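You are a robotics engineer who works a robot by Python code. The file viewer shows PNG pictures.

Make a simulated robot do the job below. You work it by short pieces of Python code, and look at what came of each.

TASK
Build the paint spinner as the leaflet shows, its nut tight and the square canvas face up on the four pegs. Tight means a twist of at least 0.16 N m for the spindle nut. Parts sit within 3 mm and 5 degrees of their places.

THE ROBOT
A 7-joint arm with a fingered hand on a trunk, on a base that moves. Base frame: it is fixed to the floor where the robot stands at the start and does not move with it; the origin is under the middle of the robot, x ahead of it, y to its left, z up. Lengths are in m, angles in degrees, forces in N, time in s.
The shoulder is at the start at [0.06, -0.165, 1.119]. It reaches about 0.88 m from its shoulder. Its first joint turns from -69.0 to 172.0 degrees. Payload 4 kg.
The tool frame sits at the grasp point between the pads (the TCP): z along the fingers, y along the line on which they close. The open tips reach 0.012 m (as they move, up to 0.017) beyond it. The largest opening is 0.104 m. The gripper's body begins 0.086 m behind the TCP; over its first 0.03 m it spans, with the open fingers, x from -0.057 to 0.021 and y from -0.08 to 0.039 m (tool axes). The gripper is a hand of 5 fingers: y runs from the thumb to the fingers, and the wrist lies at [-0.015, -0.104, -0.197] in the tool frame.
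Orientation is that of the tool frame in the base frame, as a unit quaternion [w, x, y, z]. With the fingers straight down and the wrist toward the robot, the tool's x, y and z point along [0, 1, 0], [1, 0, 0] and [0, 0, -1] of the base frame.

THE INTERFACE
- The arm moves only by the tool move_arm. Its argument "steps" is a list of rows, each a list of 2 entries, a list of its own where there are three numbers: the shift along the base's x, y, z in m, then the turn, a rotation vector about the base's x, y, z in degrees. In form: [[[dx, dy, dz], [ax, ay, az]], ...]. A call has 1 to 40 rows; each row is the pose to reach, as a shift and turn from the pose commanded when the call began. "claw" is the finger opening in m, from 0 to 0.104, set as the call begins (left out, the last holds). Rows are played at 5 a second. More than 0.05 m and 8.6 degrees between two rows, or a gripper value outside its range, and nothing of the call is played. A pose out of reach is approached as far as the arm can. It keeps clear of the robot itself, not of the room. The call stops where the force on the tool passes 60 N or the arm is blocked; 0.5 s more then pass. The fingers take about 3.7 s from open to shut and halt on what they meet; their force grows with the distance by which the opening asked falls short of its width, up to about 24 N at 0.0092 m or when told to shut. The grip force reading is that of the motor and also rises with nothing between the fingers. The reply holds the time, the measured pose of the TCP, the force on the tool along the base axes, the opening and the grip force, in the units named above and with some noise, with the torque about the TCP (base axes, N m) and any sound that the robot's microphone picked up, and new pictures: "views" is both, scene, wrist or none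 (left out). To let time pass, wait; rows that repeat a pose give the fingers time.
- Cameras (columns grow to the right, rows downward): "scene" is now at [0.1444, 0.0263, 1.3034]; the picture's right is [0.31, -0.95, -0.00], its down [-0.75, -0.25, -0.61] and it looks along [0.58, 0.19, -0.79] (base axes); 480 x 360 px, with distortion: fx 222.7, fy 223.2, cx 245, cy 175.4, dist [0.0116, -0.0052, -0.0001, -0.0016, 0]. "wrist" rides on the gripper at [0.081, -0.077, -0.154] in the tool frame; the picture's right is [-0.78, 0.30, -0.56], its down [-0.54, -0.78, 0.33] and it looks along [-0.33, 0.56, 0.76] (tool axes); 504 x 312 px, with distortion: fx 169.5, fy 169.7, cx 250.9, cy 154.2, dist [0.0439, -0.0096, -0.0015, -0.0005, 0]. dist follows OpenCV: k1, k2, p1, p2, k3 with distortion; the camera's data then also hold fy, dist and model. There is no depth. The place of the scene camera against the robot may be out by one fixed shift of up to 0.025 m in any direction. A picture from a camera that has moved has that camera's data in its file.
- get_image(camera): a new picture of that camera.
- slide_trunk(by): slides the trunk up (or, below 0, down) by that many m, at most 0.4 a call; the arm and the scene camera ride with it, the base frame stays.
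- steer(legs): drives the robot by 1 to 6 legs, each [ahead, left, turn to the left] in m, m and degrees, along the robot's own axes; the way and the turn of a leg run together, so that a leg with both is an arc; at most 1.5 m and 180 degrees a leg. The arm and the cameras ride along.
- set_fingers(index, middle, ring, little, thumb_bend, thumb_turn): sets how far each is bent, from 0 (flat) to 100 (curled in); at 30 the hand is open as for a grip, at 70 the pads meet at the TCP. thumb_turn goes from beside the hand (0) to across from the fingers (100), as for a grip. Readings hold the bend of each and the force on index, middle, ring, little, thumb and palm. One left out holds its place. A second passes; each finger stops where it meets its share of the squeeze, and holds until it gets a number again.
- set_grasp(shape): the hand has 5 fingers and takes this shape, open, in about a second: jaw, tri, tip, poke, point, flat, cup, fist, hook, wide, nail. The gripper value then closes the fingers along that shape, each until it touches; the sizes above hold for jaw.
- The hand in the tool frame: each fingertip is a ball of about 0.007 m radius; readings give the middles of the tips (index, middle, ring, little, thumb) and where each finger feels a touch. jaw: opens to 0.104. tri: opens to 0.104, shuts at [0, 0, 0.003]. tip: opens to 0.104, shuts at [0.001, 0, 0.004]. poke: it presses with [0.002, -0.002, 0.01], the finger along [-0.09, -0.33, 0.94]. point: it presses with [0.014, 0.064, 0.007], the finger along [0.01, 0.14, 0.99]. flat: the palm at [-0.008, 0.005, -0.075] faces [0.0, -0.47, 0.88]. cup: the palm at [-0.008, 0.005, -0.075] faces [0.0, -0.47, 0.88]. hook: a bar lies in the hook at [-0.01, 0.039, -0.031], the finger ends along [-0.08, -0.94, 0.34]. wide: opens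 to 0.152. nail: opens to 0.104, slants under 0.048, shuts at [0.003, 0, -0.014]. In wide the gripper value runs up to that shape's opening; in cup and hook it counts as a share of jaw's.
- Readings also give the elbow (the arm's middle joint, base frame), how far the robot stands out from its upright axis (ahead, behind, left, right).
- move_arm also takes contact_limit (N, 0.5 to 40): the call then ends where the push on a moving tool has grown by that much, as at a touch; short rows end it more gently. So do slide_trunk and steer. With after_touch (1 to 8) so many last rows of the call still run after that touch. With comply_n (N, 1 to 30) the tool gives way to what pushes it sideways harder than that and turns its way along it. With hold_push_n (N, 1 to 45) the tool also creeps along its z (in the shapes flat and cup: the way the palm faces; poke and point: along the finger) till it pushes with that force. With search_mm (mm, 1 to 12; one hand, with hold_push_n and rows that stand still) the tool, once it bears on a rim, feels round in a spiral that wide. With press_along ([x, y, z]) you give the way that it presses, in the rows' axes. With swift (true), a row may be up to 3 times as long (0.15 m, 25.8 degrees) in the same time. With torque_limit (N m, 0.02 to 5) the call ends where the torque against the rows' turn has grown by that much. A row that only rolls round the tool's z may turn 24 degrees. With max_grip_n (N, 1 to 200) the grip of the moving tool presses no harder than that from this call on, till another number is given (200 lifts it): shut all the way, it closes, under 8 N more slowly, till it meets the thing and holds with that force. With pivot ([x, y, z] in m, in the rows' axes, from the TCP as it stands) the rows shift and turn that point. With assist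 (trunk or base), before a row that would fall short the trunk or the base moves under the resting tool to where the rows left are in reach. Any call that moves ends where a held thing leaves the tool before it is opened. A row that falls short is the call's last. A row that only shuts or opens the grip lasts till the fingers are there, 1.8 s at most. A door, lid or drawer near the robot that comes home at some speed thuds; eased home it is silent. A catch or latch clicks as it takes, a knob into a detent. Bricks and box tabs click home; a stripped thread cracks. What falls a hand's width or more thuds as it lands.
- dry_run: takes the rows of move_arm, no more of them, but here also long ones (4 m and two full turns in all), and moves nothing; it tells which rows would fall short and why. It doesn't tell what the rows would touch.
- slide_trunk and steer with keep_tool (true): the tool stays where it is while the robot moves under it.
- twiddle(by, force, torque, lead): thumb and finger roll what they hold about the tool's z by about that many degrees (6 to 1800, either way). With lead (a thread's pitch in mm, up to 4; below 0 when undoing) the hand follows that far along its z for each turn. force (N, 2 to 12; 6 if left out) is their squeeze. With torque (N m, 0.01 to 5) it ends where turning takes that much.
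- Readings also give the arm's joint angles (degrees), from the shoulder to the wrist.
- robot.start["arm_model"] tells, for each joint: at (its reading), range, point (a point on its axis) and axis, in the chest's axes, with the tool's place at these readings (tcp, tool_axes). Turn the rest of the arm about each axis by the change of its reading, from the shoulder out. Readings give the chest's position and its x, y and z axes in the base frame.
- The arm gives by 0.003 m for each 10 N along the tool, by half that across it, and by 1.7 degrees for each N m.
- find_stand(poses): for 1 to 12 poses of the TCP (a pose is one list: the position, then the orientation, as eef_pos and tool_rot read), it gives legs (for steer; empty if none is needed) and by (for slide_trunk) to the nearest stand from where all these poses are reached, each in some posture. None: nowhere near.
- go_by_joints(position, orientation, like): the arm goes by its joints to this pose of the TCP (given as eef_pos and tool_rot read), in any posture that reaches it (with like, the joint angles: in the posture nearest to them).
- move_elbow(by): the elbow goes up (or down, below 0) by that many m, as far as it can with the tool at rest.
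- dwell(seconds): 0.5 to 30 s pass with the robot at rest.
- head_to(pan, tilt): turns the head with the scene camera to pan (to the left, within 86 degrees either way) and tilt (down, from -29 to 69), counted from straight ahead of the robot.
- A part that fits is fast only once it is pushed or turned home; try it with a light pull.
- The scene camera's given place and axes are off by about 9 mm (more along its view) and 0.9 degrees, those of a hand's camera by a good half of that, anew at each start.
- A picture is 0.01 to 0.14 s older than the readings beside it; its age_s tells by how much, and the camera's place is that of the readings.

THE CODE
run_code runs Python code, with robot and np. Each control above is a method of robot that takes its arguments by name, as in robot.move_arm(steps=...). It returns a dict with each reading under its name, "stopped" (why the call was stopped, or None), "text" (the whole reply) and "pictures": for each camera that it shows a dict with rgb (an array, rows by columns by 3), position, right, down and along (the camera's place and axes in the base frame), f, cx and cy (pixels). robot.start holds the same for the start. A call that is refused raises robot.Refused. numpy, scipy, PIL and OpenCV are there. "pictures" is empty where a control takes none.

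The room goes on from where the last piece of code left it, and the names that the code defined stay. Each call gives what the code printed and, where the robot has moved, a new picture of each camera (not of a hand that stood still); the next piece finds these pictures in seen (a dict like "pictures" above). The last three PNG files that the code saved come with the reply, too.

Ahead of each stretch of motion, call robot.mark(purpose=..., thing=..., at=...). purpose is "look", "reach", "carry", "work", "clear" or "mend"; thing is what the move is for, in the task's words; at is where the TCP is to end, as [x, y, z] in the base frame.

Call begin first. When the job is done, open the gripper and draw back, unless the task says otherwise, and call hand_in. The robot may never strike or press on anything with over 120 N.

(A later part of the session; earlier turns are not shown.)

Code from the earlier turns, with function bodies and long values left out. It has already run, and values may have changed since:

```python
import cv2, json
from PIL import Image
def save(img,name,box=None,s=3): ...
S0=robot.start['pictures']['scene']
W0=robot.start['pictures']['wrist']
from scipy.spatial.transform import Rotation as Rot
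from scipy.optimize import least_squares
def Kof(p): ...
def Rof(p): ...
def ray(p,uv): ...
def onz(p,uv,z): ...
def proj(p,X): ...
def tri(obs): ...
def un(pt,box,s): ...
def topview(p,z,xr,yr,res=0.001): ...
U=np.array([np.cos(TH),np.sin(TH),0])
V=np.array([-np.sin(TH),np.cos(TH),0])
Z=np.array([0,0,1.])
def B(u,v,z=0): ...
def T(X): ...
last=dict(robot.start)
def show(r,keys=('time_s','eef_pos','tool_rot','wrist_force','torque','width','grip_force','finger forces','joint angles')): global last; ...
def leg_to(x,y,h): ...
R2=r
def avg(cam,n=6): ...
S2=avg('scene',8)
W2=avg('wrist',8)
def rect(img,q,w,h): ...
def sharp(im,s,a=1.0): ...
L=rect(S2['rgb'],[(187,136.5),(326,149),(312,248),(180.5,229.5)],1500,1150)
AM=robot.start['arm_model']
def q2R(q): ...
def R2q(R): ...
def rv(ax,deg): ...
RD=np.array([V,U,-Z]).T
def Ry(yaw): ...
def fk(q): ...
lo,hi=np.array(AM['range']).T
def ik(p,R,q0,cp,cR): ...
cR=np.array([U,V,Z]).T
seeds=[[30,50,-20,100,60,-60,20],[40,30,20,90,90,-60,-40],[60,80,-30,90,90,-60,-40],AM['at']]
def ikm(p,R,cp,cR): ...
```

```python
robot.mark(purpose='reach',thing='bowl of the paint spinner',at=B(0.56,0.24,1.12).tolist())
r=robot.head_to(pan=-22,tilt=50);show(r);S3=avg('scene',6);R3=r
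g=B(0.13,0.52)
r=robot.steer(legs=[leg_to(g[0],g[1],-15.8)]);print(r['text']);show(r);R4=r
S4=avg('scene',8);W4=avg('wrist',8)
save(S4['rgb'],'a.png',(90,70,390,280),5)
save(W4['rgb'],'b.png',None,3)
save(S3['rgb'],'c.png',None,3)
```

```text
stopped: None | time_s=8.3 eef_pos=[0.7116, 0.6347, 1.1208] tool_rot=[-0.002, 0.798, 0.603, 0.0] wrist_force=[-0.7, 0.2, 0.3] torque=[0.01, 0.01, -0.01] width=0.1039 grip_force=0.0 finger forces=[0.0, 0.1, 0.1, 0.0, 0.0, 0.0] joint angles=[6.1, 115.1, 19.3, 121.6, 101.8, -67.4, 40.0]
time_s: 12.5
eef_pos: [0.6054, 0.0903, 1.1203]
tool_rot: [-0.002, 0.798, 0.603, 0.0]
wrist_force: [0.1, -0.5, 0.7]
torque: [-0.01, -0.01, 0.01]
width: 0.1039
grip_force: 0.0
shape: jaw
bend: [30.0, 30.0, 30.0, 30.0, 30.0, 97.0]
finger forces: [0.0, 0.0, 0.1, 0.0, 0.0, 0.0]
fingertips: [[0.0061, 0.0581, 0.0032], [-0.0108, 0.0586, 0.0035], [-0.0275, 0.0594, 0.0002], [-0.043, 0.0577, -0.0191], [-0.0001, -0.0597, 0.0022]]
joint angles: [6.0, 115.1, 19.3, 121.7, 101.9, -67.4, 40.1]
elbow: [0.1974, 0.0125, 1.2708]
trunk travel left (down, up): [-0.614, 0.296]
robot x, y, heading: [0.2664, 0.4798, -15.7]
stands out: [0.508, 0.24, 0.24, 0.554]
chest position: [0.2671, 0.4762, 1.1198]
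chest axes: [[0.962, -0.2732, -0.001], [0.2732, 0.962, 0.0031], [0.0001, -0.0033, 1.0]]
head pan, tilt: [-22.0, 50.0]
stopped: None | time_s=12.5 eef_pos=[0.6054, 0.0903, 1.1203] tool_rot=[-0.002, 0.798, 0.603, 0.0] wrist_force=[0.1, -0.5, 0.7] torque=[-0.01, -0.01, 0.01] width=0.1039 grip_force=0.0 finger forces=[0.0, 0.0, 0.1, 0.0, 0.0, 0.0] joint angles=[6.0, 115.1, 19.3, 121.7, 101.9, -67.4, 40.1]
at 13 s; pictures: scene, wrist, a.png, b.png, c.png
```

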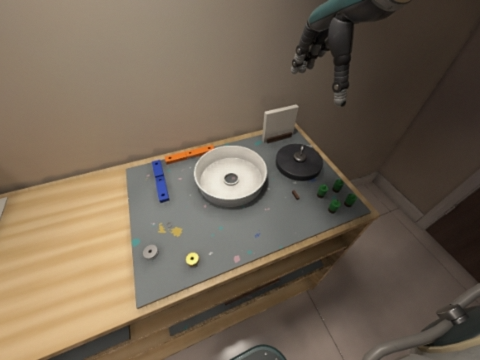

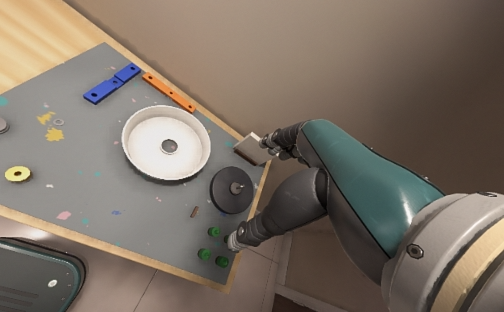

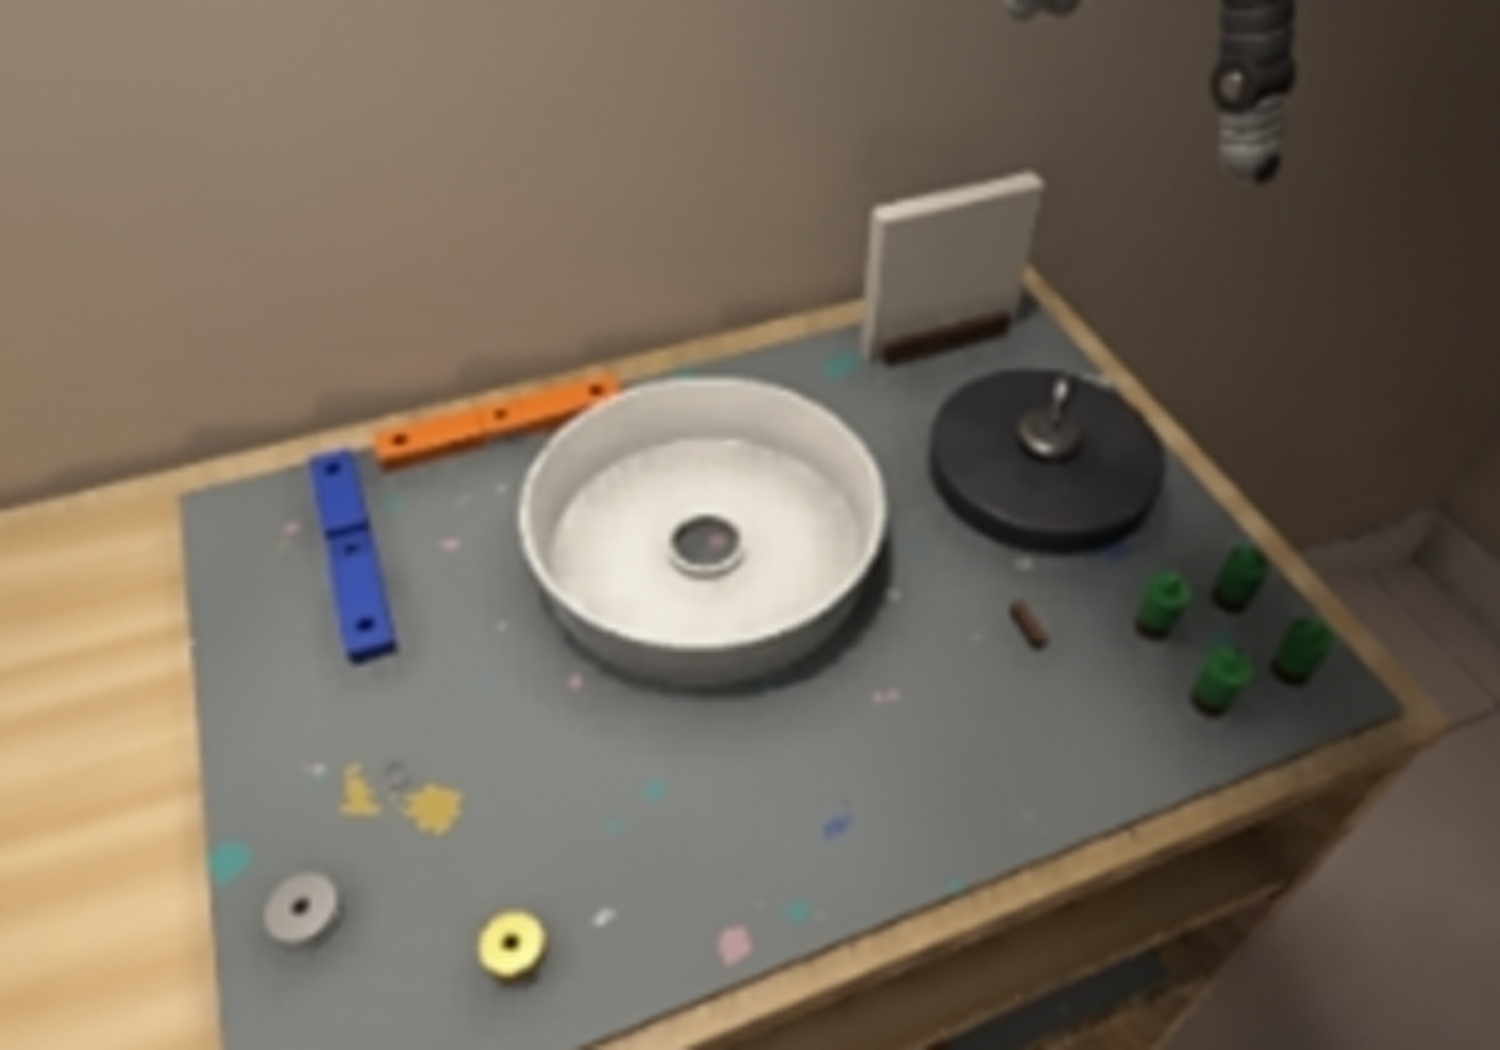

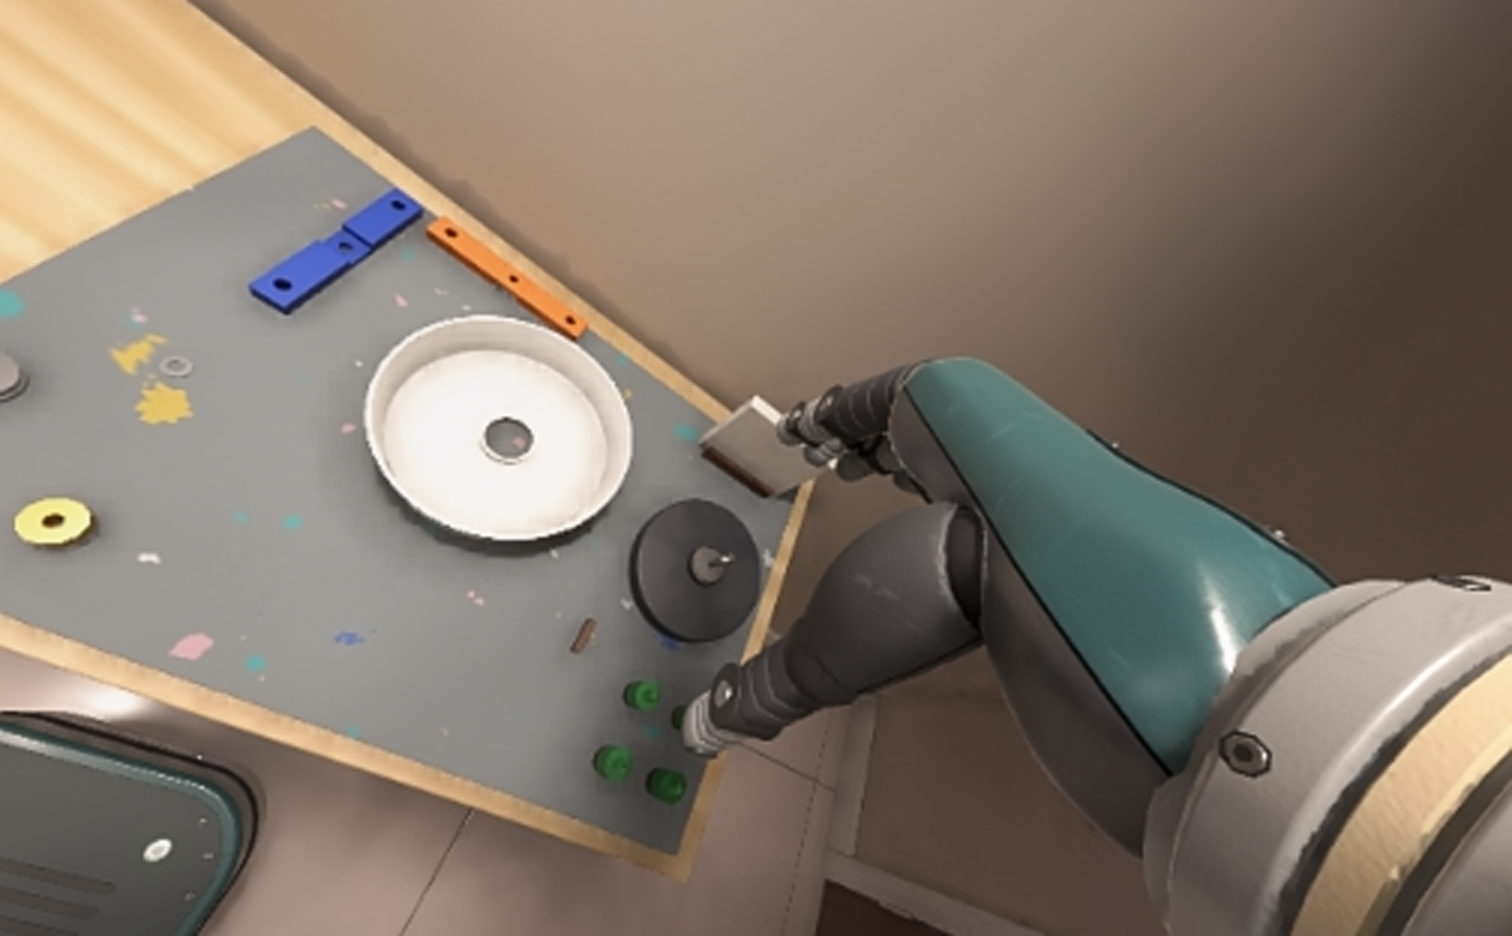

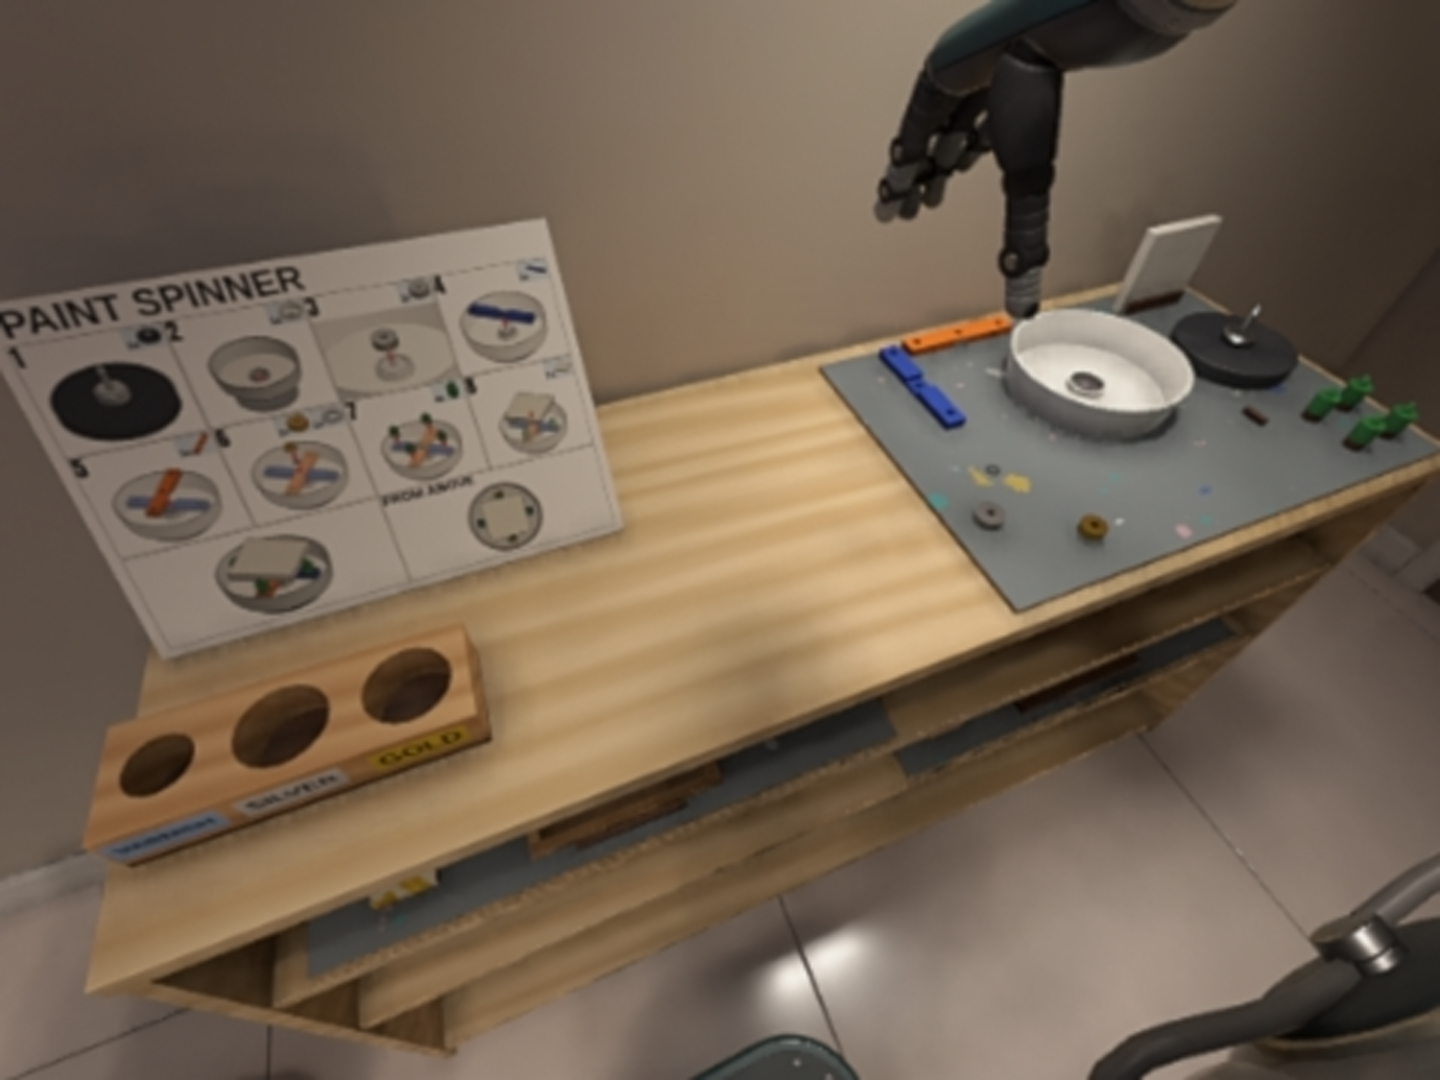

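```python
def mk(d,box,s): return {k:np.array(un(v,box,s)) for k,v in d.items()}
VIEWS={}
VIEWS['S0']=('s',S0,mk(dict(FR=(910,812),BR=(1132,350),FL=(67,345),BL=(430,83),pk=(331,461),wh=(303,395),ye=(317,291),bl=(453,472),t1=(406,375),p2=(582,451),p3=(451,299),tc=(882,287),tf=(377,482),wb=(792,481),wo=(681,416)),(140,70),5))
VIEWS['W0']=('w',W0,mk(dict(FR=(472,847),BR=(1073,490),p2=(264,275),tc=(862,307),wo=(476,309),tp=(533,641),wb=(592,447)),(0,0),5))
VIEWS['S4']=('s',S4,mk(dict(FR=(1403,711),BL=(181,494),pk=(735,944),wh=(603,916),ye=(435,808),bl=(837,825),t1=(654,791),p2=(886,695),p3=(575,681),tc=(841,365),tf=(798,911),wo=(894,595),wb=(1023,563),tp=(1220,638)),(90,70),5))
VIEWS['W4']=('w',W4,mk(dict(FR=(677,855),BL=(314,126),pk=(192,645),wh=(148,557),ye=(164,403),bl=(348,637),t1=(291,521),p2=(475,597),p3=(348,428),tc=(686,431),tf=(255,663),wo=(554,553),wb=(627,603),tp=(653,732)),(0,0),3))
VIEWS['S3']=('s',S3,mk(dict(BL=(820,369),FL=(1017,611),pk=(1183,531),wh=(1119,521),ye=(1016,483),bl=(1205,490),t1=(1114,477),p2=(1200,442),tf=(1206,519)),(0,0),3))
def orth(R):
    a,_,b=np.linalg.svd(R);return a@b
CAL={'s':np.zeros(6),'w':np.zeros(6)}
def fix(p,c=None,e=None):
    if c is None: c=CAL['w' if p['rgb'].shape[1]==504 else 's']
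    R=orth(Rof(p));q=dict(p);q['position']=p['position']+R@c[:3];R=R@Rot.from_rotvec(c[3:6]).as_matrix()
    if e is not None: q['position']=q['position']+e[:3];R=Rot.from_rotvec(e[3:]).as_matrix()@R
    q['right'],q['down'],q['along']=R.T;return q
SIG={}
def ba(extra=None,verbose=True):
    global ZM,PTS,EV
    names=sorted({k for v in VIEWS.values() for k in v[2]});vs=list(VIEWS)
    P0=[]
    for n in names:
        o=[onz(fix(v[1]),v[2][n],0.76)[:2] for v in VIEWS.values() if n in v[2]];P0.append(np.mean(o,0))
    x0=np.r_[CAL['s'],CAL['w'],0.76,np.zeros(6*len(vs)),np.ravel(P0)]
    def f(x):
        c={'s':x[:6],'w':x[6:12]};E=x[13:13+6*len(vs)].reshape(-1,6);P=x[13+6*len(vs):].reshape(-1,2);out=[]
        for i,k in enumerate(vs):
            t,p,o=VIEWS[k];q=fix(p,c[t],E[i]);X=np.array([np.r_[P[names.index(n)],x[12]] for n in o])
            out.append(((proj(q,X)-np.array(list(o.values())))/0.35).ravel())
        for i,k in enumerate(vs):
            s=SIG.get(k,(0.0005,0.08));out+= [E[i,:3]/s[0],E[i,3:]/np.radians(s[1])]
        out+=[x[:3]/0.012,x[3:6]/np.radians(0.7),x[6:9]/0.004,x[9:12]/np.radians(0.4)]
        if extra: out.append(extra(c,x[12]))
        return np.concatenate(out)
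    s=least_squares(f,x0,x_scale=0.001,loss='soft_l1');x=s.x
    CAL['s']=x[:6];CAL['w']=x[6:12];ZM=x[12];EV=dict(zip(vs,x[13:13+6*len(vs)].reshape(-1,6)))
    PTS={n:np.r_[p,ZM] for n,p in zip(names,x[13+6*len(vs):].reshape(-1,2))}
    sd=np.sqrt(np.diag(np.linalg.inv(s.jac.T@s.jac)))
    if verbose:
        print('rms',np.sqrt(np.mean(s.fun**2)),'max',np.abs(s.fun).max(),'ZM',ZM,'+-',sd[12])
        print('s',x[:3]*1e3,np.degrees(x[3:6]),sd[:3]*1e3);print('w',x[6:9]*1e3,np.degrees(x[9:12]),sd[6:9]*1e3,np.degrees(sd[9:12]))
for k in ('S0','W0','S3'): SIG[k]=(0.002,0.15)
ba()
for n in ('FR','BR','FL','BL'): print(n,T(PTS[n]))
for k,e in EV.items(): print(k,e[:3]*1e3,np.degrees(e[3:]))
rs=[robot.get_image(camera='wrist') for _ in range(3)]
print(rs[0].keys());print([r['pictures']['wrist']['position'] for r in rs]);print(rs[0]['text'])
save(W4['rgb'],'a.png',(200,110,340,280),7)
save(S4['rgb'],'b.png',(270,20,370,120),8)
```

```text
rms 0.6254596692009117 max 2.576580576774989 ZM 0.7706676717023944 +- 0.005078117040060543
s [-6.1757  3.3759  6.1206] [1.1777 1.1932 0.3063] [3.7735 4.6239 3.9708]
w [ 2.5249  2.8237 -0.5566] [-0.3304 -0.0287 -0.5186] [3.6417 3.2985 3.5824] [0.2219 0.251  0.2565]
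FR [0.4416 0.0379 0.7707]
BR [0.8572 0.0334 0.7707]
FL [0.4516 0.6584 0.7707]
BL [0.8696 0.6509 0.7707]
S0 [ 0.9538  0.0445 -0.7746] [ 0.0779 -0.0741  0.0035]
W0 [-1.2302 -0.5081 -0.6741] [-0.0323  0.0896 -0.0858]
S4 [0.0213 0.0747 0.0279] [-0.0255  0.0442  0.0103]
W4 [ 0.0381 -0.0227  0.0532] [-0.0026 -0.0088  0.0269]
S3 [-0.8223 -0.3781  0.0687] [ 0.0871 -0.0598 -0.0778]
dict_keys(['stopped', 'text', 'taken', 'pictures'])
[array([0.5539, 0.189 , 1.275 ]), array([0.5539, 0.189 , 1.275 ]), array([0.5539, 0.189 , 1.275 ])]
taken
at 13 s; pictures: a.png, b.png
```

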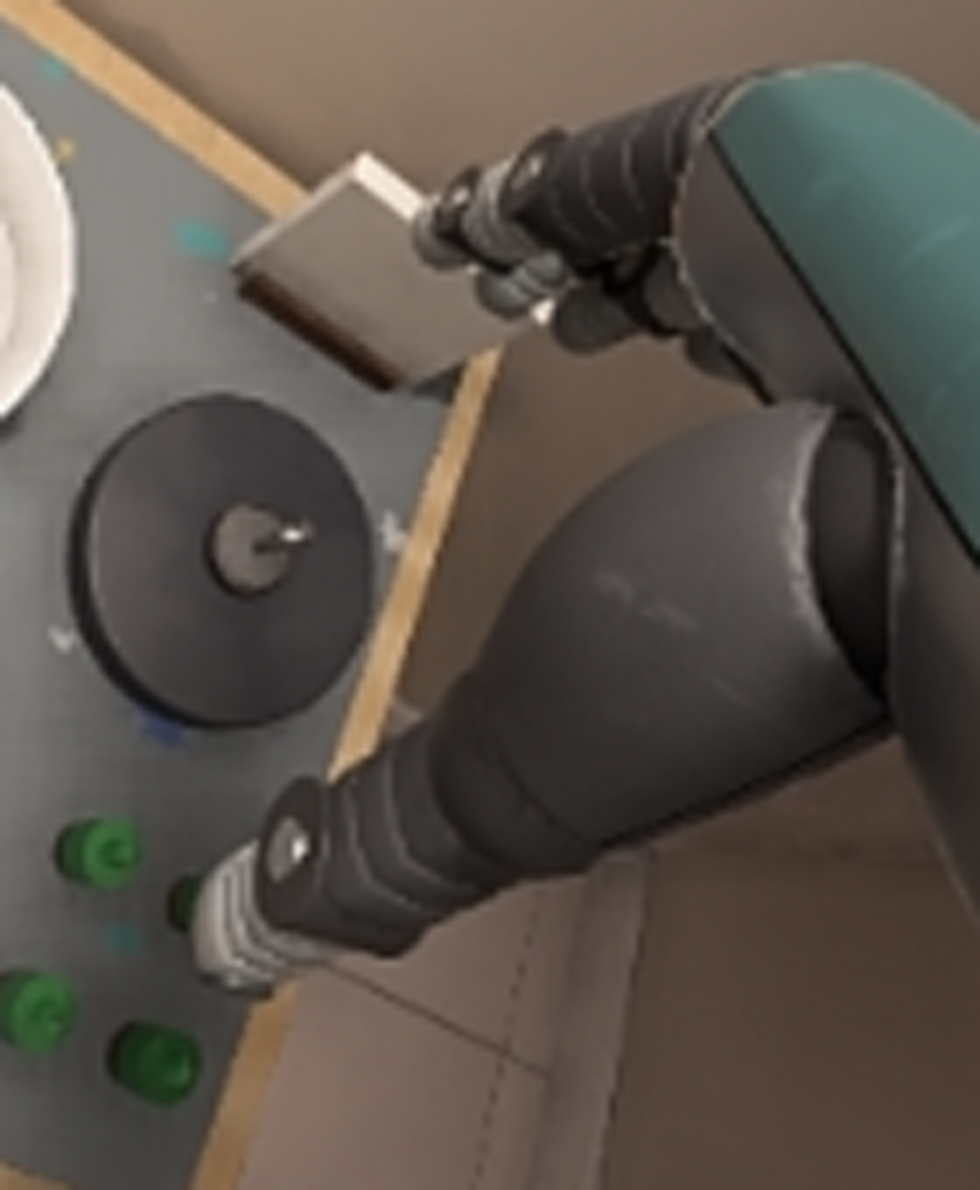

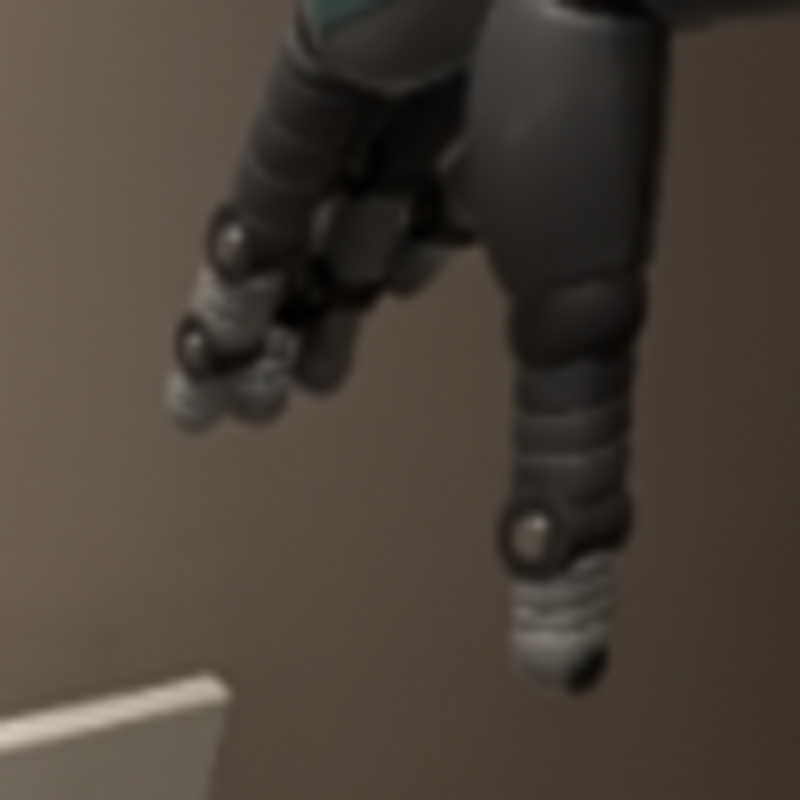

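```python
def tipsW(r): return np.array(r['eef_pos'])+np.array(r['fingertips'])@q2R(r['tool_rot']).T
# camera in tool frame (nominal), from readings
Ms=[];ts=[]
for r,p in ((robot.start,W0),(R2,W2),(R4,W4)):
    Rt=q2R(r['tool_rot']);Ms.append(Rt.T@orth(Rof(p)));ts.append(Rt.T@(p['position']-r['eef_pos']))
print(np.array(ts));print(np.array(Ms))
def draw(p,name,box=None,s=4,pts=(),curves=(),gain=1):
    if box is None: box=(0,0,p['rgb'].shape[1],p['rgb'].shape[0])
    im=cv2.resize(np.ascontiguousarray(p['rgb'][box[1]:box[3],box[0]:box[2]]),None,fx=s,fy=s,interpolation=cv2.INTER_CUBIC)
    if gain!=1: im=(255*(im/255.)**(1/gain)).astype('uint8')
    q=fix(p);to=lambda X:((proj(q,X)-box[:2]+.5)*s-.5)
    for X in pts:
        for uv in to(X): cv2.drawMarker(im,tuple(int(round(a)) for a in uv),(255,0,0),cv2.MARKER_CROSS,9,1)
    for C in curves:
        for uv in to(C):
            if np.abs(uv).max()<1e4: cv2.circle(im,tuple(int(round(a)) for a in uv),1,(255,0,255),-1)
    Image.fromarray(im).save(name)
def circ(c,r,n=Z,k=48):
    n=np.array(n,float)/np.linalg.norm(n);a=np.cross(n,[0.3,0.9,0.1]);a/=np.linalg.norm(a);b=np.cross(n,a);t=np.linspace(0,2*np.pi,k,endpoint=False)
    return np.array(c)+r*(np.outer(np.cos(t),a)+np.outer(np.sin(t),b))
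def balls(p,r): return [circ(t,0.007,t-p['position'],20) for t in tipsW(r)]
draw(W4,'a.png',(200,110,340,280),7,[tipsW(R4)],balls(W4,R4))
draw(S4,'b.png',(270,20,370,120),8,[tipsW(R4)],balls(S4,R4))
```

```text
[[ 0.0824 -0.076  -0.1549]
 [ 0.0806 -0.0768 -0.1535]
 [ 0.0813 -0.077  -0.1543]]
[[[-0.7759 -0.5338 -0.3361]
  [ 0.2929 -0.7768  0.5576]
  [-0.5587  0.3342  0.759 ]]

 [[-0.7759 -0.5356 -0.3334]
  [ 0.2966 -0.7761  0.5565]
  [-0.5568  0.3329  0.761 ]]

 [[-0.7754 -0.536  -0.3337]
  [ 0.2968 -0.7759  0.5567]
  [-0.5573  0.3326  0.7608]]]
at 13 s; pictures: a.png, b.png
```

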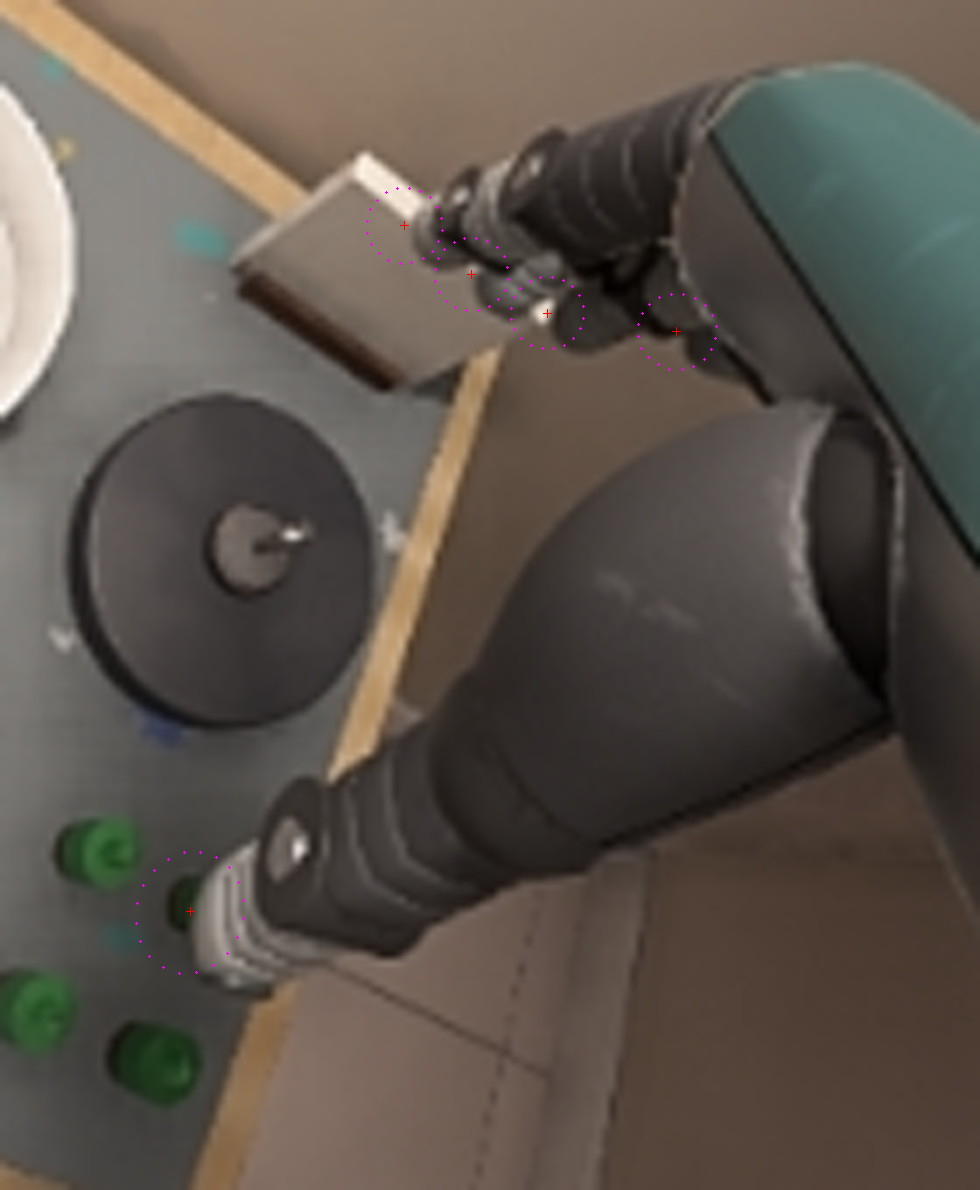

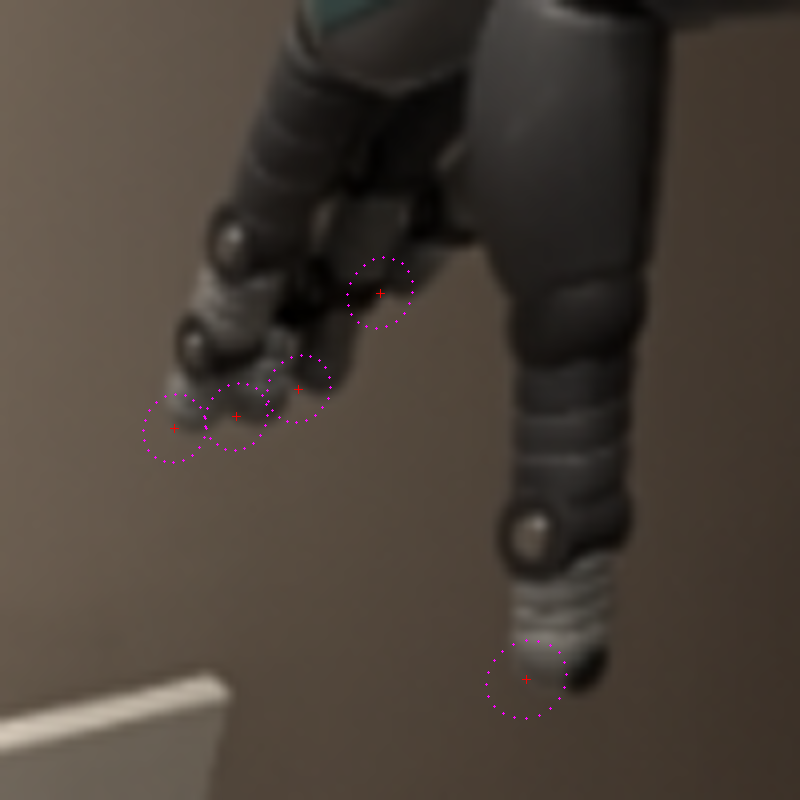

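```python
MC=orth(np.mean(Ms[1:],0));TC=np.array([0.0811,-0.0769,-0.1541])
def toolof(p):
    R=orth(Rof(p))@MC.T;return p['position']-R@TC,R
def tipsP(p,r): t,R=toolof(p);return t+np.array(r['fingertips'])@R.T
TIPOBS=[('w',W4,tipsP(W4,R4)[[0,1,2,4]],np.array([un(a,(200,110),7) for a in [(444,237),(508,287),(585,322),(243,942)]]),0.8),
        ('s',S4,tipsP(W4,R4)[[0,1,2,4]],np.array([un(a,(270,20),8) for a in [(195,402),(258,395),(320,365),(562,652)]]),0.8),
        ('s',S3,tipsP(W2,R2)[[0,1,2,4]],np.array([un(a,(0,0),3) for a in [(885,210),(908,207),(932,196),(1023,303)]]),1.2)]
def extra(c,z): return np.concatenate([((proj(fix(p,c[t]),X)-uv)/s).ravel() for t,p,X,uv,s in TIPOBS])
ba(extra);print(extra(CAL,0))
for n in ('FR','BR','FL','BL'): print(n,T(PTS[n]))
def trif(*obs):
    X,e=tri([(fix(p),np.array(uv)) for p,uv in obs]);return T(X),np.abs(e).max()
s0=lambda a:(S0,un(a,(140,70),5));w0=lambda a:(W0,un(a,(0,0),5));s4=lambda a:(S4,un(a,(90,70),5));w4=lambda a:(W4,un(a,(0,0),3));s3=lambda a:(S3,un(a,(0,0),3))
print('spindle top',trif(s0((940,362)),w0((786,392)),s4((1063,383)),w4((729,557)),s3((1256,309))))
print('hub top',trif(s0((924,408)),w0((777,438)),s4((1051,427)),w4((708,564))))
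print('bowl hole',trif(s0((616,294)),w0((472,118)),s4((706,542)),w4((507,438)),s3((1086,382))))
print('spacer',trif(s0((213,268)),s4((300,906)),s3((988,512))))
print('nut',trif(s0((251,353)),s4((511,942)),s3((1093,524)),w4((53,520))))
print('washer',trif(s0((324,262)),s4((397,776)),s3((992,469)),w4((175,366))))
print('blue near',trif(s0((400,189)),s4((365,624)),s3((950,411)),w4((282,284))))
print('blue far',trif(s0((499,112)),s4((332,467)),s3((895,353)),w4((398,205))))
print('orange L',trif(s0((549,123)),s4((399,439)),s3((915,342)),w4((450,232))))
print('orange R',trif(w0((696,52)),s4((596,389)),s3((998,322)),w4((570,320))))
print('canvas TL',trif(s0((960,150)),w0((930,187)),s4((878,213)),w4((754,400))))
print('canvas TR',trif(s0((1143,212)),w0((1076,355)),s4((1038,178))))
print('peg',trif(s0((826,546)),w0((514,521)),s4((1172,582)),w4((646,694))))
```

```text
rms 0.6350309481600789 max 2.837118313156647 ZM 0.7655178994025589 +- 0.0022084248568682886
s [-11.1309   6.7644  10.2666] [1.1769 1.2432 0.4259] [1.9604 1.895  2.2929]
w [-4.6806  0.3257  2.3372] [-0.4099  0.0703 -0.4654] [0.9572 1.0092 1.3503] [0.2126 0.2255 0.2075]
[-0.3766 -0.1969  0.1197 -0.3706 -0.0603  0.2948 -0.3406 -0.1896  0.2083
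  0.196   0.089  -0.5543  0.2184 -0.2511 -0.5383 -0.08    0.3423  0.3789
  0.4276 -0.0124  0.3025  0.1265 -0.1753  0.4235]
FR [0.4423 0.043  0.7655]
BR [0.858  0.0376 0.7655]
FL [0.4535 0.6632 0.7655]
BL [0.8714 0.6547 0.7655]
spindle top (array([0.6785, 0.1353, 0.8407]), np.float64(1.7))
hub top (array([0.6778, 0.1351, 0.804 ]), np.float64(1.3))
bowl hole (array([0.6971, 0.3637, 0.7756]), np.float64(0.9))
spacer (array([0.5593, 0.6208, 0.7764]), np.float64(0.8))
nut (array([0.5022, 0.5334, 0.7798]), np.float64(0.6))
washer (array([0.6181, 0.5673, 0.7664]), np.float64(0.7))
blue near (array([0.7104, 0.5641, 0.7799]), np.float64(1.0))
blue far (array([0.8416, 0.5608, 0.7807]), np.float64(0.7))
orange L (array([0.8548, 0.5187, 0.7777]), np.float64(0.7))
orange R (array([0.8502, 0.3856, 0.7813]), np.float64(0.3))
canvas TL (array([0.8249, 0.1906, 0.885 ]), np.float64(1.0))
canvas TR (array([0.8231, 0.0719, 0.8855]), np.float64(1.1))
peg (array([0.5432, 0.1431, 0.8055]), np.float64(1.9))
at 13 s; pictures: none, as the robot has not moved
```

```python
from scipy.ndimage import map_coordinates,gaussian_filter
def fitc(obs,c0,r0,z=None,r=None,tilt=False):
    # obs: list of (picture, pixel list); circle fit, table coords
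    qs=[(fix(p),uv) for p,uv in obs];rays=[(q['position'],np.array([ray(q,a) for a in uv])) for q,uv in qs]
    def un_(x): return B(x[0],x[1],x[2] if z is None else z),(x[3] if r is None else r),(B(x[4],x[5],1)/np.linalg.norm([x[4],x[5],1]) if tilt else Z)
    def f(x):
        c,rr,n=un_(x);out=[]
        for o,d in rays:
            X=o+d*((c-o)@n/(d@n))[:,None];out.append((np.linalg.norm(X-c,axis=1)-rr)*1e3)
        return np.r_[np.concatenate(out),(x-x0)*1e-1]
    x0=np.r_[c0,r0,0,0];s=least_squares(f,x0,loss='soft_l1',f_scale=0.7,x_scale=0.001);c,rr,n=un_(s.x)
    return T(c),rr,T(n),np.sqrt(np.mean(s.fun[:-6]**2))
def edges(p,C,w=2.5,sign=0,thr=4,closed=True,ch=None):
    uv=proj(fix(p),C);t=(np.roll(uv,-1,0)-np.roll(uv,1,0)) if closed else np.gradient(uv,axis=0);t/=np.linalg.norm(t,axis=1)[:,None];n=np.c_[t[:,1],-t[:,0]]
    if closed and np.mean(np.sum(n*(uv-uv.mean(0)),1))<0:n=-n
    im=p['rgb'].astype(float);im=im if ch is None else (im@np.array(ch))[...,None]
    ss=np.arange(-w,w+.01,0.1);out=[]
    for a,b in zip(uv,n):
        if not(3<a[0]<im.shape[1]-4 and 3<a[1]<im.shape[0]-4):continue
        def smp(o):P=a+np.outer(ss+o,b);return np.stack([map_coordinates(im[...,k],[P[:,1],P[:,0]],order=1) for k in range(im.shape[2])],1)
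        g=(smp(.7)+smp(.35)-smp(-.35)-smp(-.7))/2.1
        g=np.sqrt((g**2).mean(1)) if sign==0 else sign*g.mean(1)
        i=g.argmax()
        if g[i]>thr and 0<i<len(ss)-1: out.append(a+ss[i]*b)
    return np.array(out)
def L_(f,l): return (f(l[0])[0],[f(a)[1] for a in l])
rim=fitc([L_(s4,[(522,510),(885,505),(705,379),(705,648),(570,607),(845,595)]),L_(w4,[(367,415),(631,440),(480,317),(510,539)]),L_(s0,[(467,245),(775,268),(620,160),(625,356)]),L_(s3,[(1011,345),(1193,378),(1085,311),(1125,415)])],(0.7,0.36,0.82),0.1)
print('rim',rim)
top=fitc([L_(s4,[(932,445),(1164,460),(1035,369),(1060,533)]),L_(w4,[(638,565),(760,570),(697,499),(700,640)]),L_(w0,[(610,415),(908,497),(715,342),(805,572)]),L_(s0,[(798,415),(1040,450),(900,346),(935,519)])],(0.68,0.135,0.79),0.07)
print('base top',top)
hub=fitc([L_(w0,[(739,434),(816,450),(773,407),(783,474)]),L_(s0,[(890,409),(957,416),(925,437)]),L_(s4,[(1020,427),(1083,432),(1053,453)])],(0.68,0.135,0.80),0.02,z=0.804);print('hub',hub)
col=fitc([L_(w0,[(415,100),(532,140),(445,78),(500,158)]),L_(s4,[(668,542),(743,545),(706,574)]),L_(w4,[(481,438),(535,440),(508,461)])],(0.7,0.36,0.775),0.02,z=0.7756);print('collar',col)
cs=[circ(B(*c[0]),c[1]) for c in (rim,top,hub,col)]+[circ(B(*rim[0][:2],ZM+.003),rim[1]-.002)]
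draw(W4,'a.png',(110,90,270,230),8,curves=cs);draw(W0,'b.png',(20,0,230,130),6,curves=cs);draw(S4,'c.png',(180,100,340,220),8,curves=cs)
```

```text
rim (array([0.6978, 0.3623, 0.8134]), np.float64(0.10567383462672639), array([0., 0., 1.]), np.float64(2.016929215316542))
base top (array([0.6774, 0.1353, 0.7903]), np.float64(0.07400560127514683), array([0., 0., 1.]), np.float64(3.0255391810600605))
hub (array([0.6772, 0.1352, 0.804 ]), np.float64(0.02036561689868043), array([0., 0., 1.]), np.float64(3.553703914268386))
collar (array([0.6978, 0.364 , 0.7756]), np.float64(0.02342800916851133), array([0., 0., 1.]), np.float64(0.9664047791035277))
at 13 s; pictures: a.png, b.png, c.png
```

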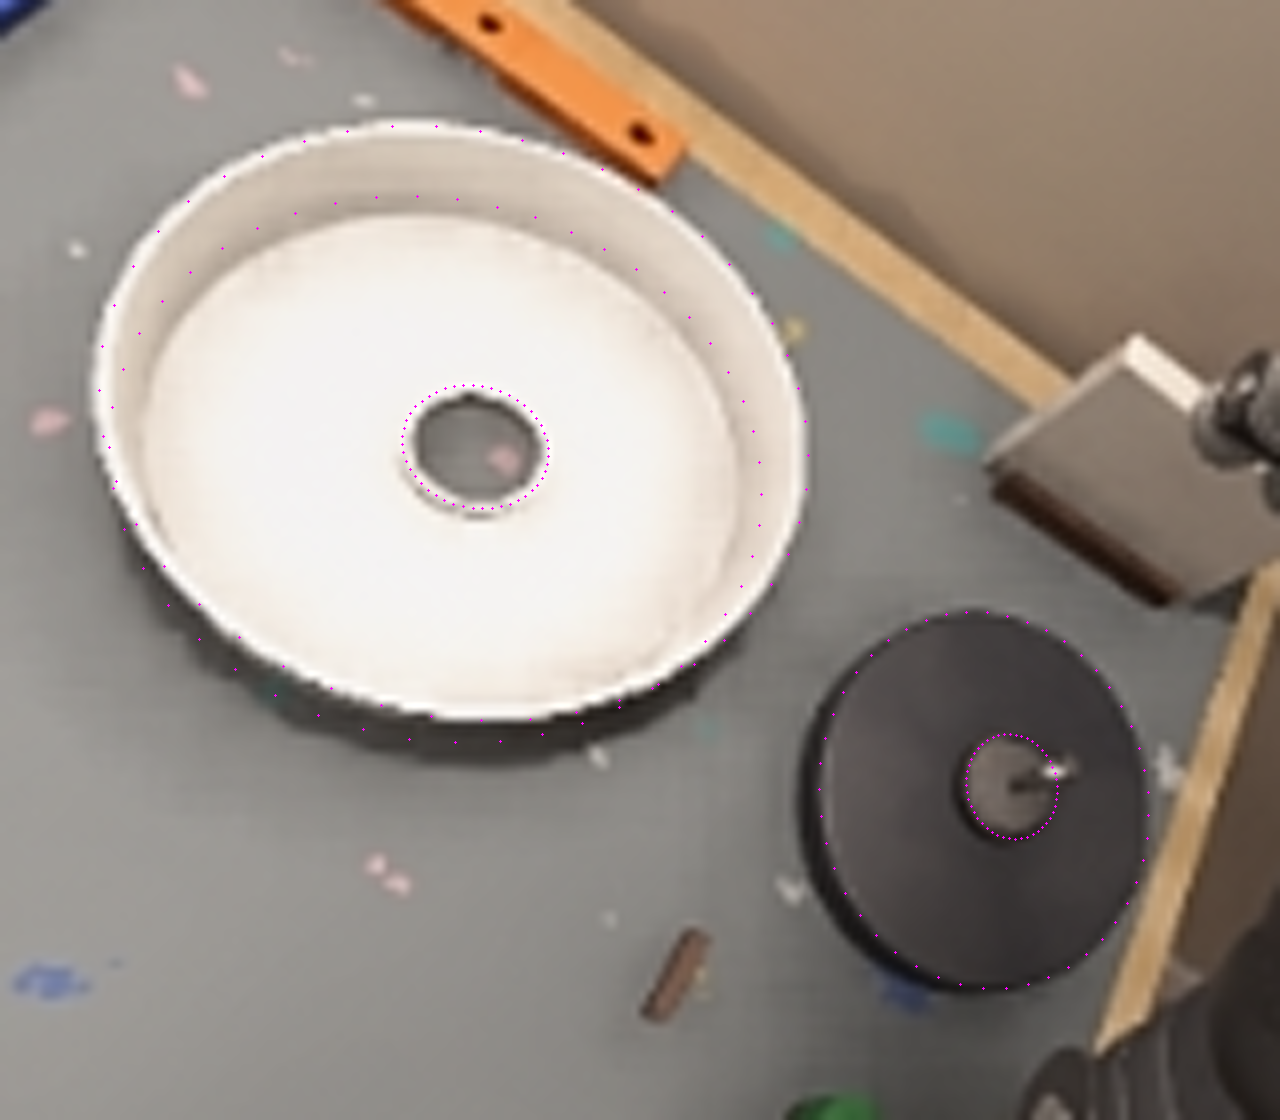

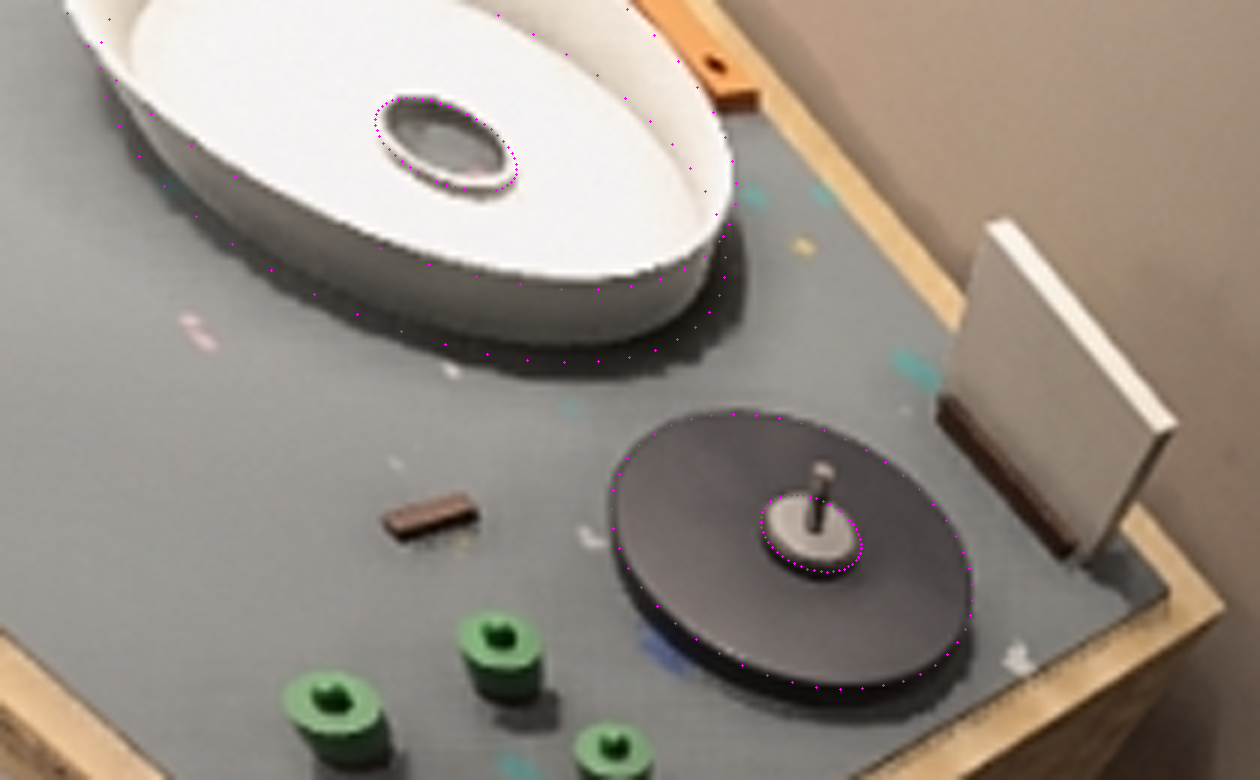

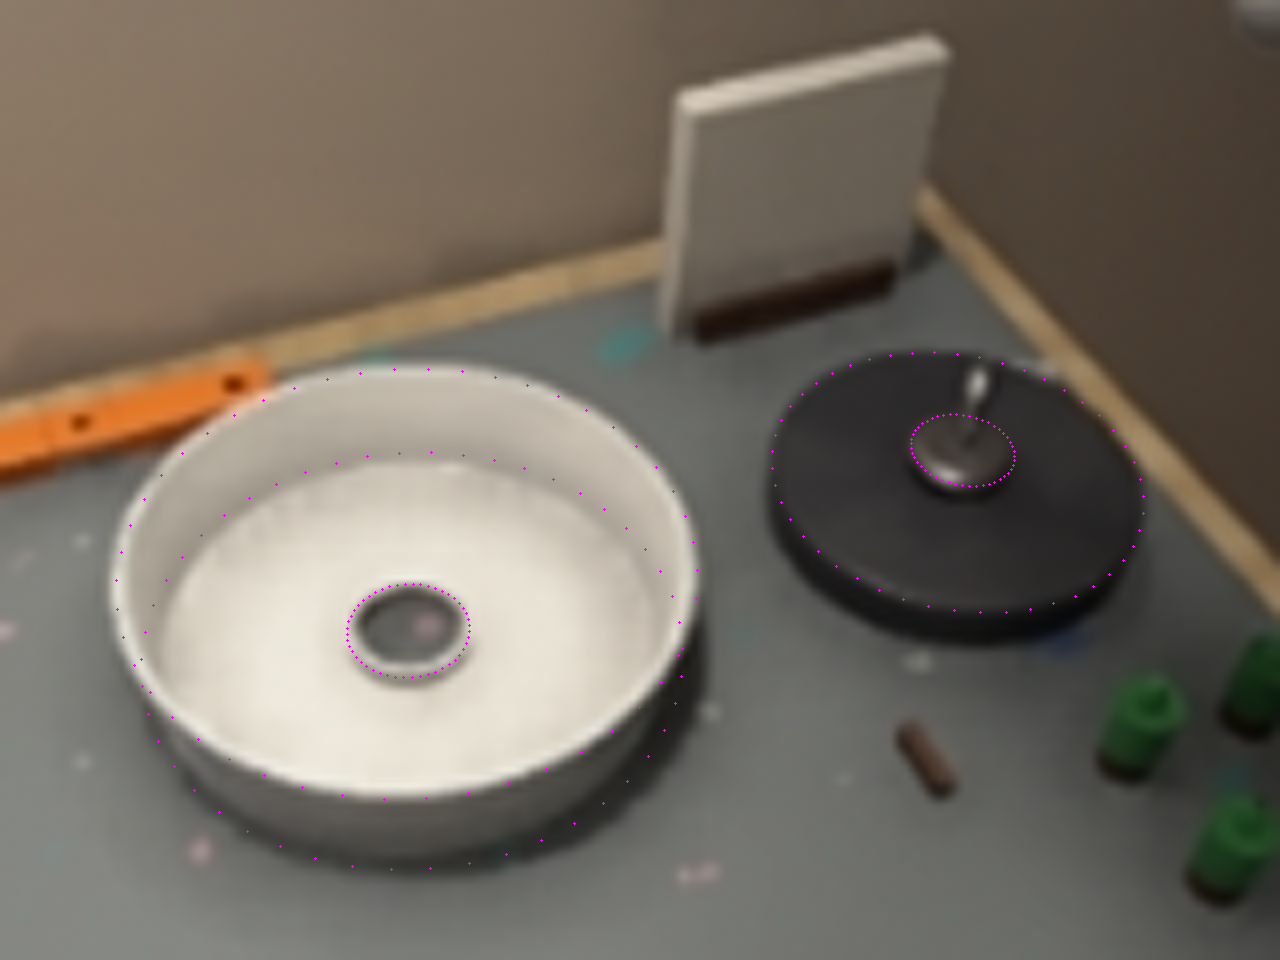

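```python
from scipy.spatial.transform import Slerp
def cur():
    p=robot.get_image(camera='wrist')['pictures']['wrist'];return toolof(p)
def RT(yaw=0,pitch=0,roll=0):
    R=Ry(yaw);return rv(R[:,1],roll)@rv(-R[:,0],pitch)@R   # pitch>0: fingers side up, tool z leans to the fingers' side
def plan(wps,v=0.04,w=7.0,start=None,blend=0.03,ramp=2.0):
    p0,R0=start if start is not None else cur()
    P=[p0];Rs=[R0]
    for p,R in wps: P.append(np.array(p,float));Rs.append(Rs[-1] if R is None else R)
    P=np.array(P);d=[max(np.linalg.norm(P[i+1]-P[i])/v,np.degrees(Rot.from_matrix(Rs[i+1]@Rs[i].T).magnitude())/w,1e-3) for i in range(len(wps))]
    s=np.r_[0,np.cumsum(d)];Ltot=s[-1];sl=Slerp(s,Rot.from_matrix(Rs))
    n=max(1,int(np.ceil(Ltot+min(ramp,Ltot*1.5))));t=(np.arange(n)+.5);vel=np.minimum(1,np.minimum(t,n-t)/ramp);ss=np.cumsum(vel)/vel.sum()*Ltot
    rows=[]
    for a in ss:
        h=min(blend/v,a,Ltot-a);h=max(h,0);aa=np.clip(a+np.linspace(-h,h,9),0,Ltot)
        p=np.stack([np.interp(aa,s,P[:,k]) for k in range(3)],1).mean(0);R=sl(aa).mean().as_matrix()
        rows.append([(p-p0).round(5).tolist(),np.degrees(Rot.from_matrix(R@R0.T).as_rotvec()).round(3).tolist()])
    return rows
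def rep(r):
    global last
    last.update({k:v for k,v in r.items() if k!='pictures'})
    R=q2R(r['tool_rot']);y=T(R[:,1])
    print('t',r['time_s'],'stop:',r['stopped'],'| uvz',T(r['eef_pos']),'yaw %.1f'%np.degrees(np.arctan2(y[1],y[0])),'zax',T(R[:,2]).round(3),'F',T(r['wrist_force']).round(1),'M',T(r['torque']).round(2),'w',r['width'],'g',r['grip_force'],'ff',r['finger forces'],'q',r['joint angles'],'elb',T(r['elbow']).round(2))
    known=('time_s','eef_pos','tool_rot','wrist_force','torque','width','grip_force','shape','bend','finger forces','fingertips','joint angles','elbow','trunk travel','robot x','stands out','chest','head pan')
    for l in r['text'].split('\n'):
        if not l.startswith(known): print('   >',l)
    return r
def go(wps,v=0.04,w=7.0,blend=0.03,hold=0,ramp=2.0,**kw):
    rows=plan(wps,v,w,blend=blend,ramp=ramp);rows+= [rows[-1]]*hold
    assert len(rows)<=40,len(rows)
    return rep(robot.move_arm(steps=rows,**kw))
def dry(wps,v=0.04,w=7.0):
    rows=plan(wps,v,w);print(len(rows),robot.dry_run(steps=rows)['text'])
def still(n=1,**kw): return rep(robot.move_arm(steps=[[[0,0,0],[0,0,0]]]*n,**kw))
print(T(RT(0,13).T))
Rb=RT(0,13);gb=B(0.6978-0.1015,0.363,0.791)
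dry([(gb+B(-0.005,0,0.075),Rb),(gb,Rb)])
for n,p,R in [('blue',B(0.75,0.562,0.775),Ry(90)),('blue-',B(0.75,0.562,0.775),Ry(-90)),('orange',B(0.853,0.45,0.775),Ry(0)),('spacer',B(0.559,0.62,0.773),Ry(20)),('nut',B(0.50,0.533,0.773),Ry(20))]:
    print(n,robot.find_stand(poses=[p.tolist()+R2q(R)])['text'])
```

```text
[[ 0.      1.      0.    ]
 [ 0.9744 -0.      0.225 ]
 [ 0.225   0.     -0.9744]]
11 every row is in reach
fingertips at the last pose, as now bent (base frame): [[0.728, 0.178, 0.802], [0.725, 0.161, 0.801], [0.719, 0.145, 0.805], [0.709, 0.132, 0.823], [0.617, 0.203, 0.776]]
blue legs: [[0.0, 0.0, 30.0]]
by: 0.0
blue- legs: [[0.0, 0.075, 0.0], [0.0, 0.0, 30.0]]
by: 0.0
orange legs: [[0.0, 0.0, 15.0]]
by: -0.1
spacer legs: []
by: 0.0
nut legs: []
by: 0.0
at 13 s; pictures: scene, wrist
```

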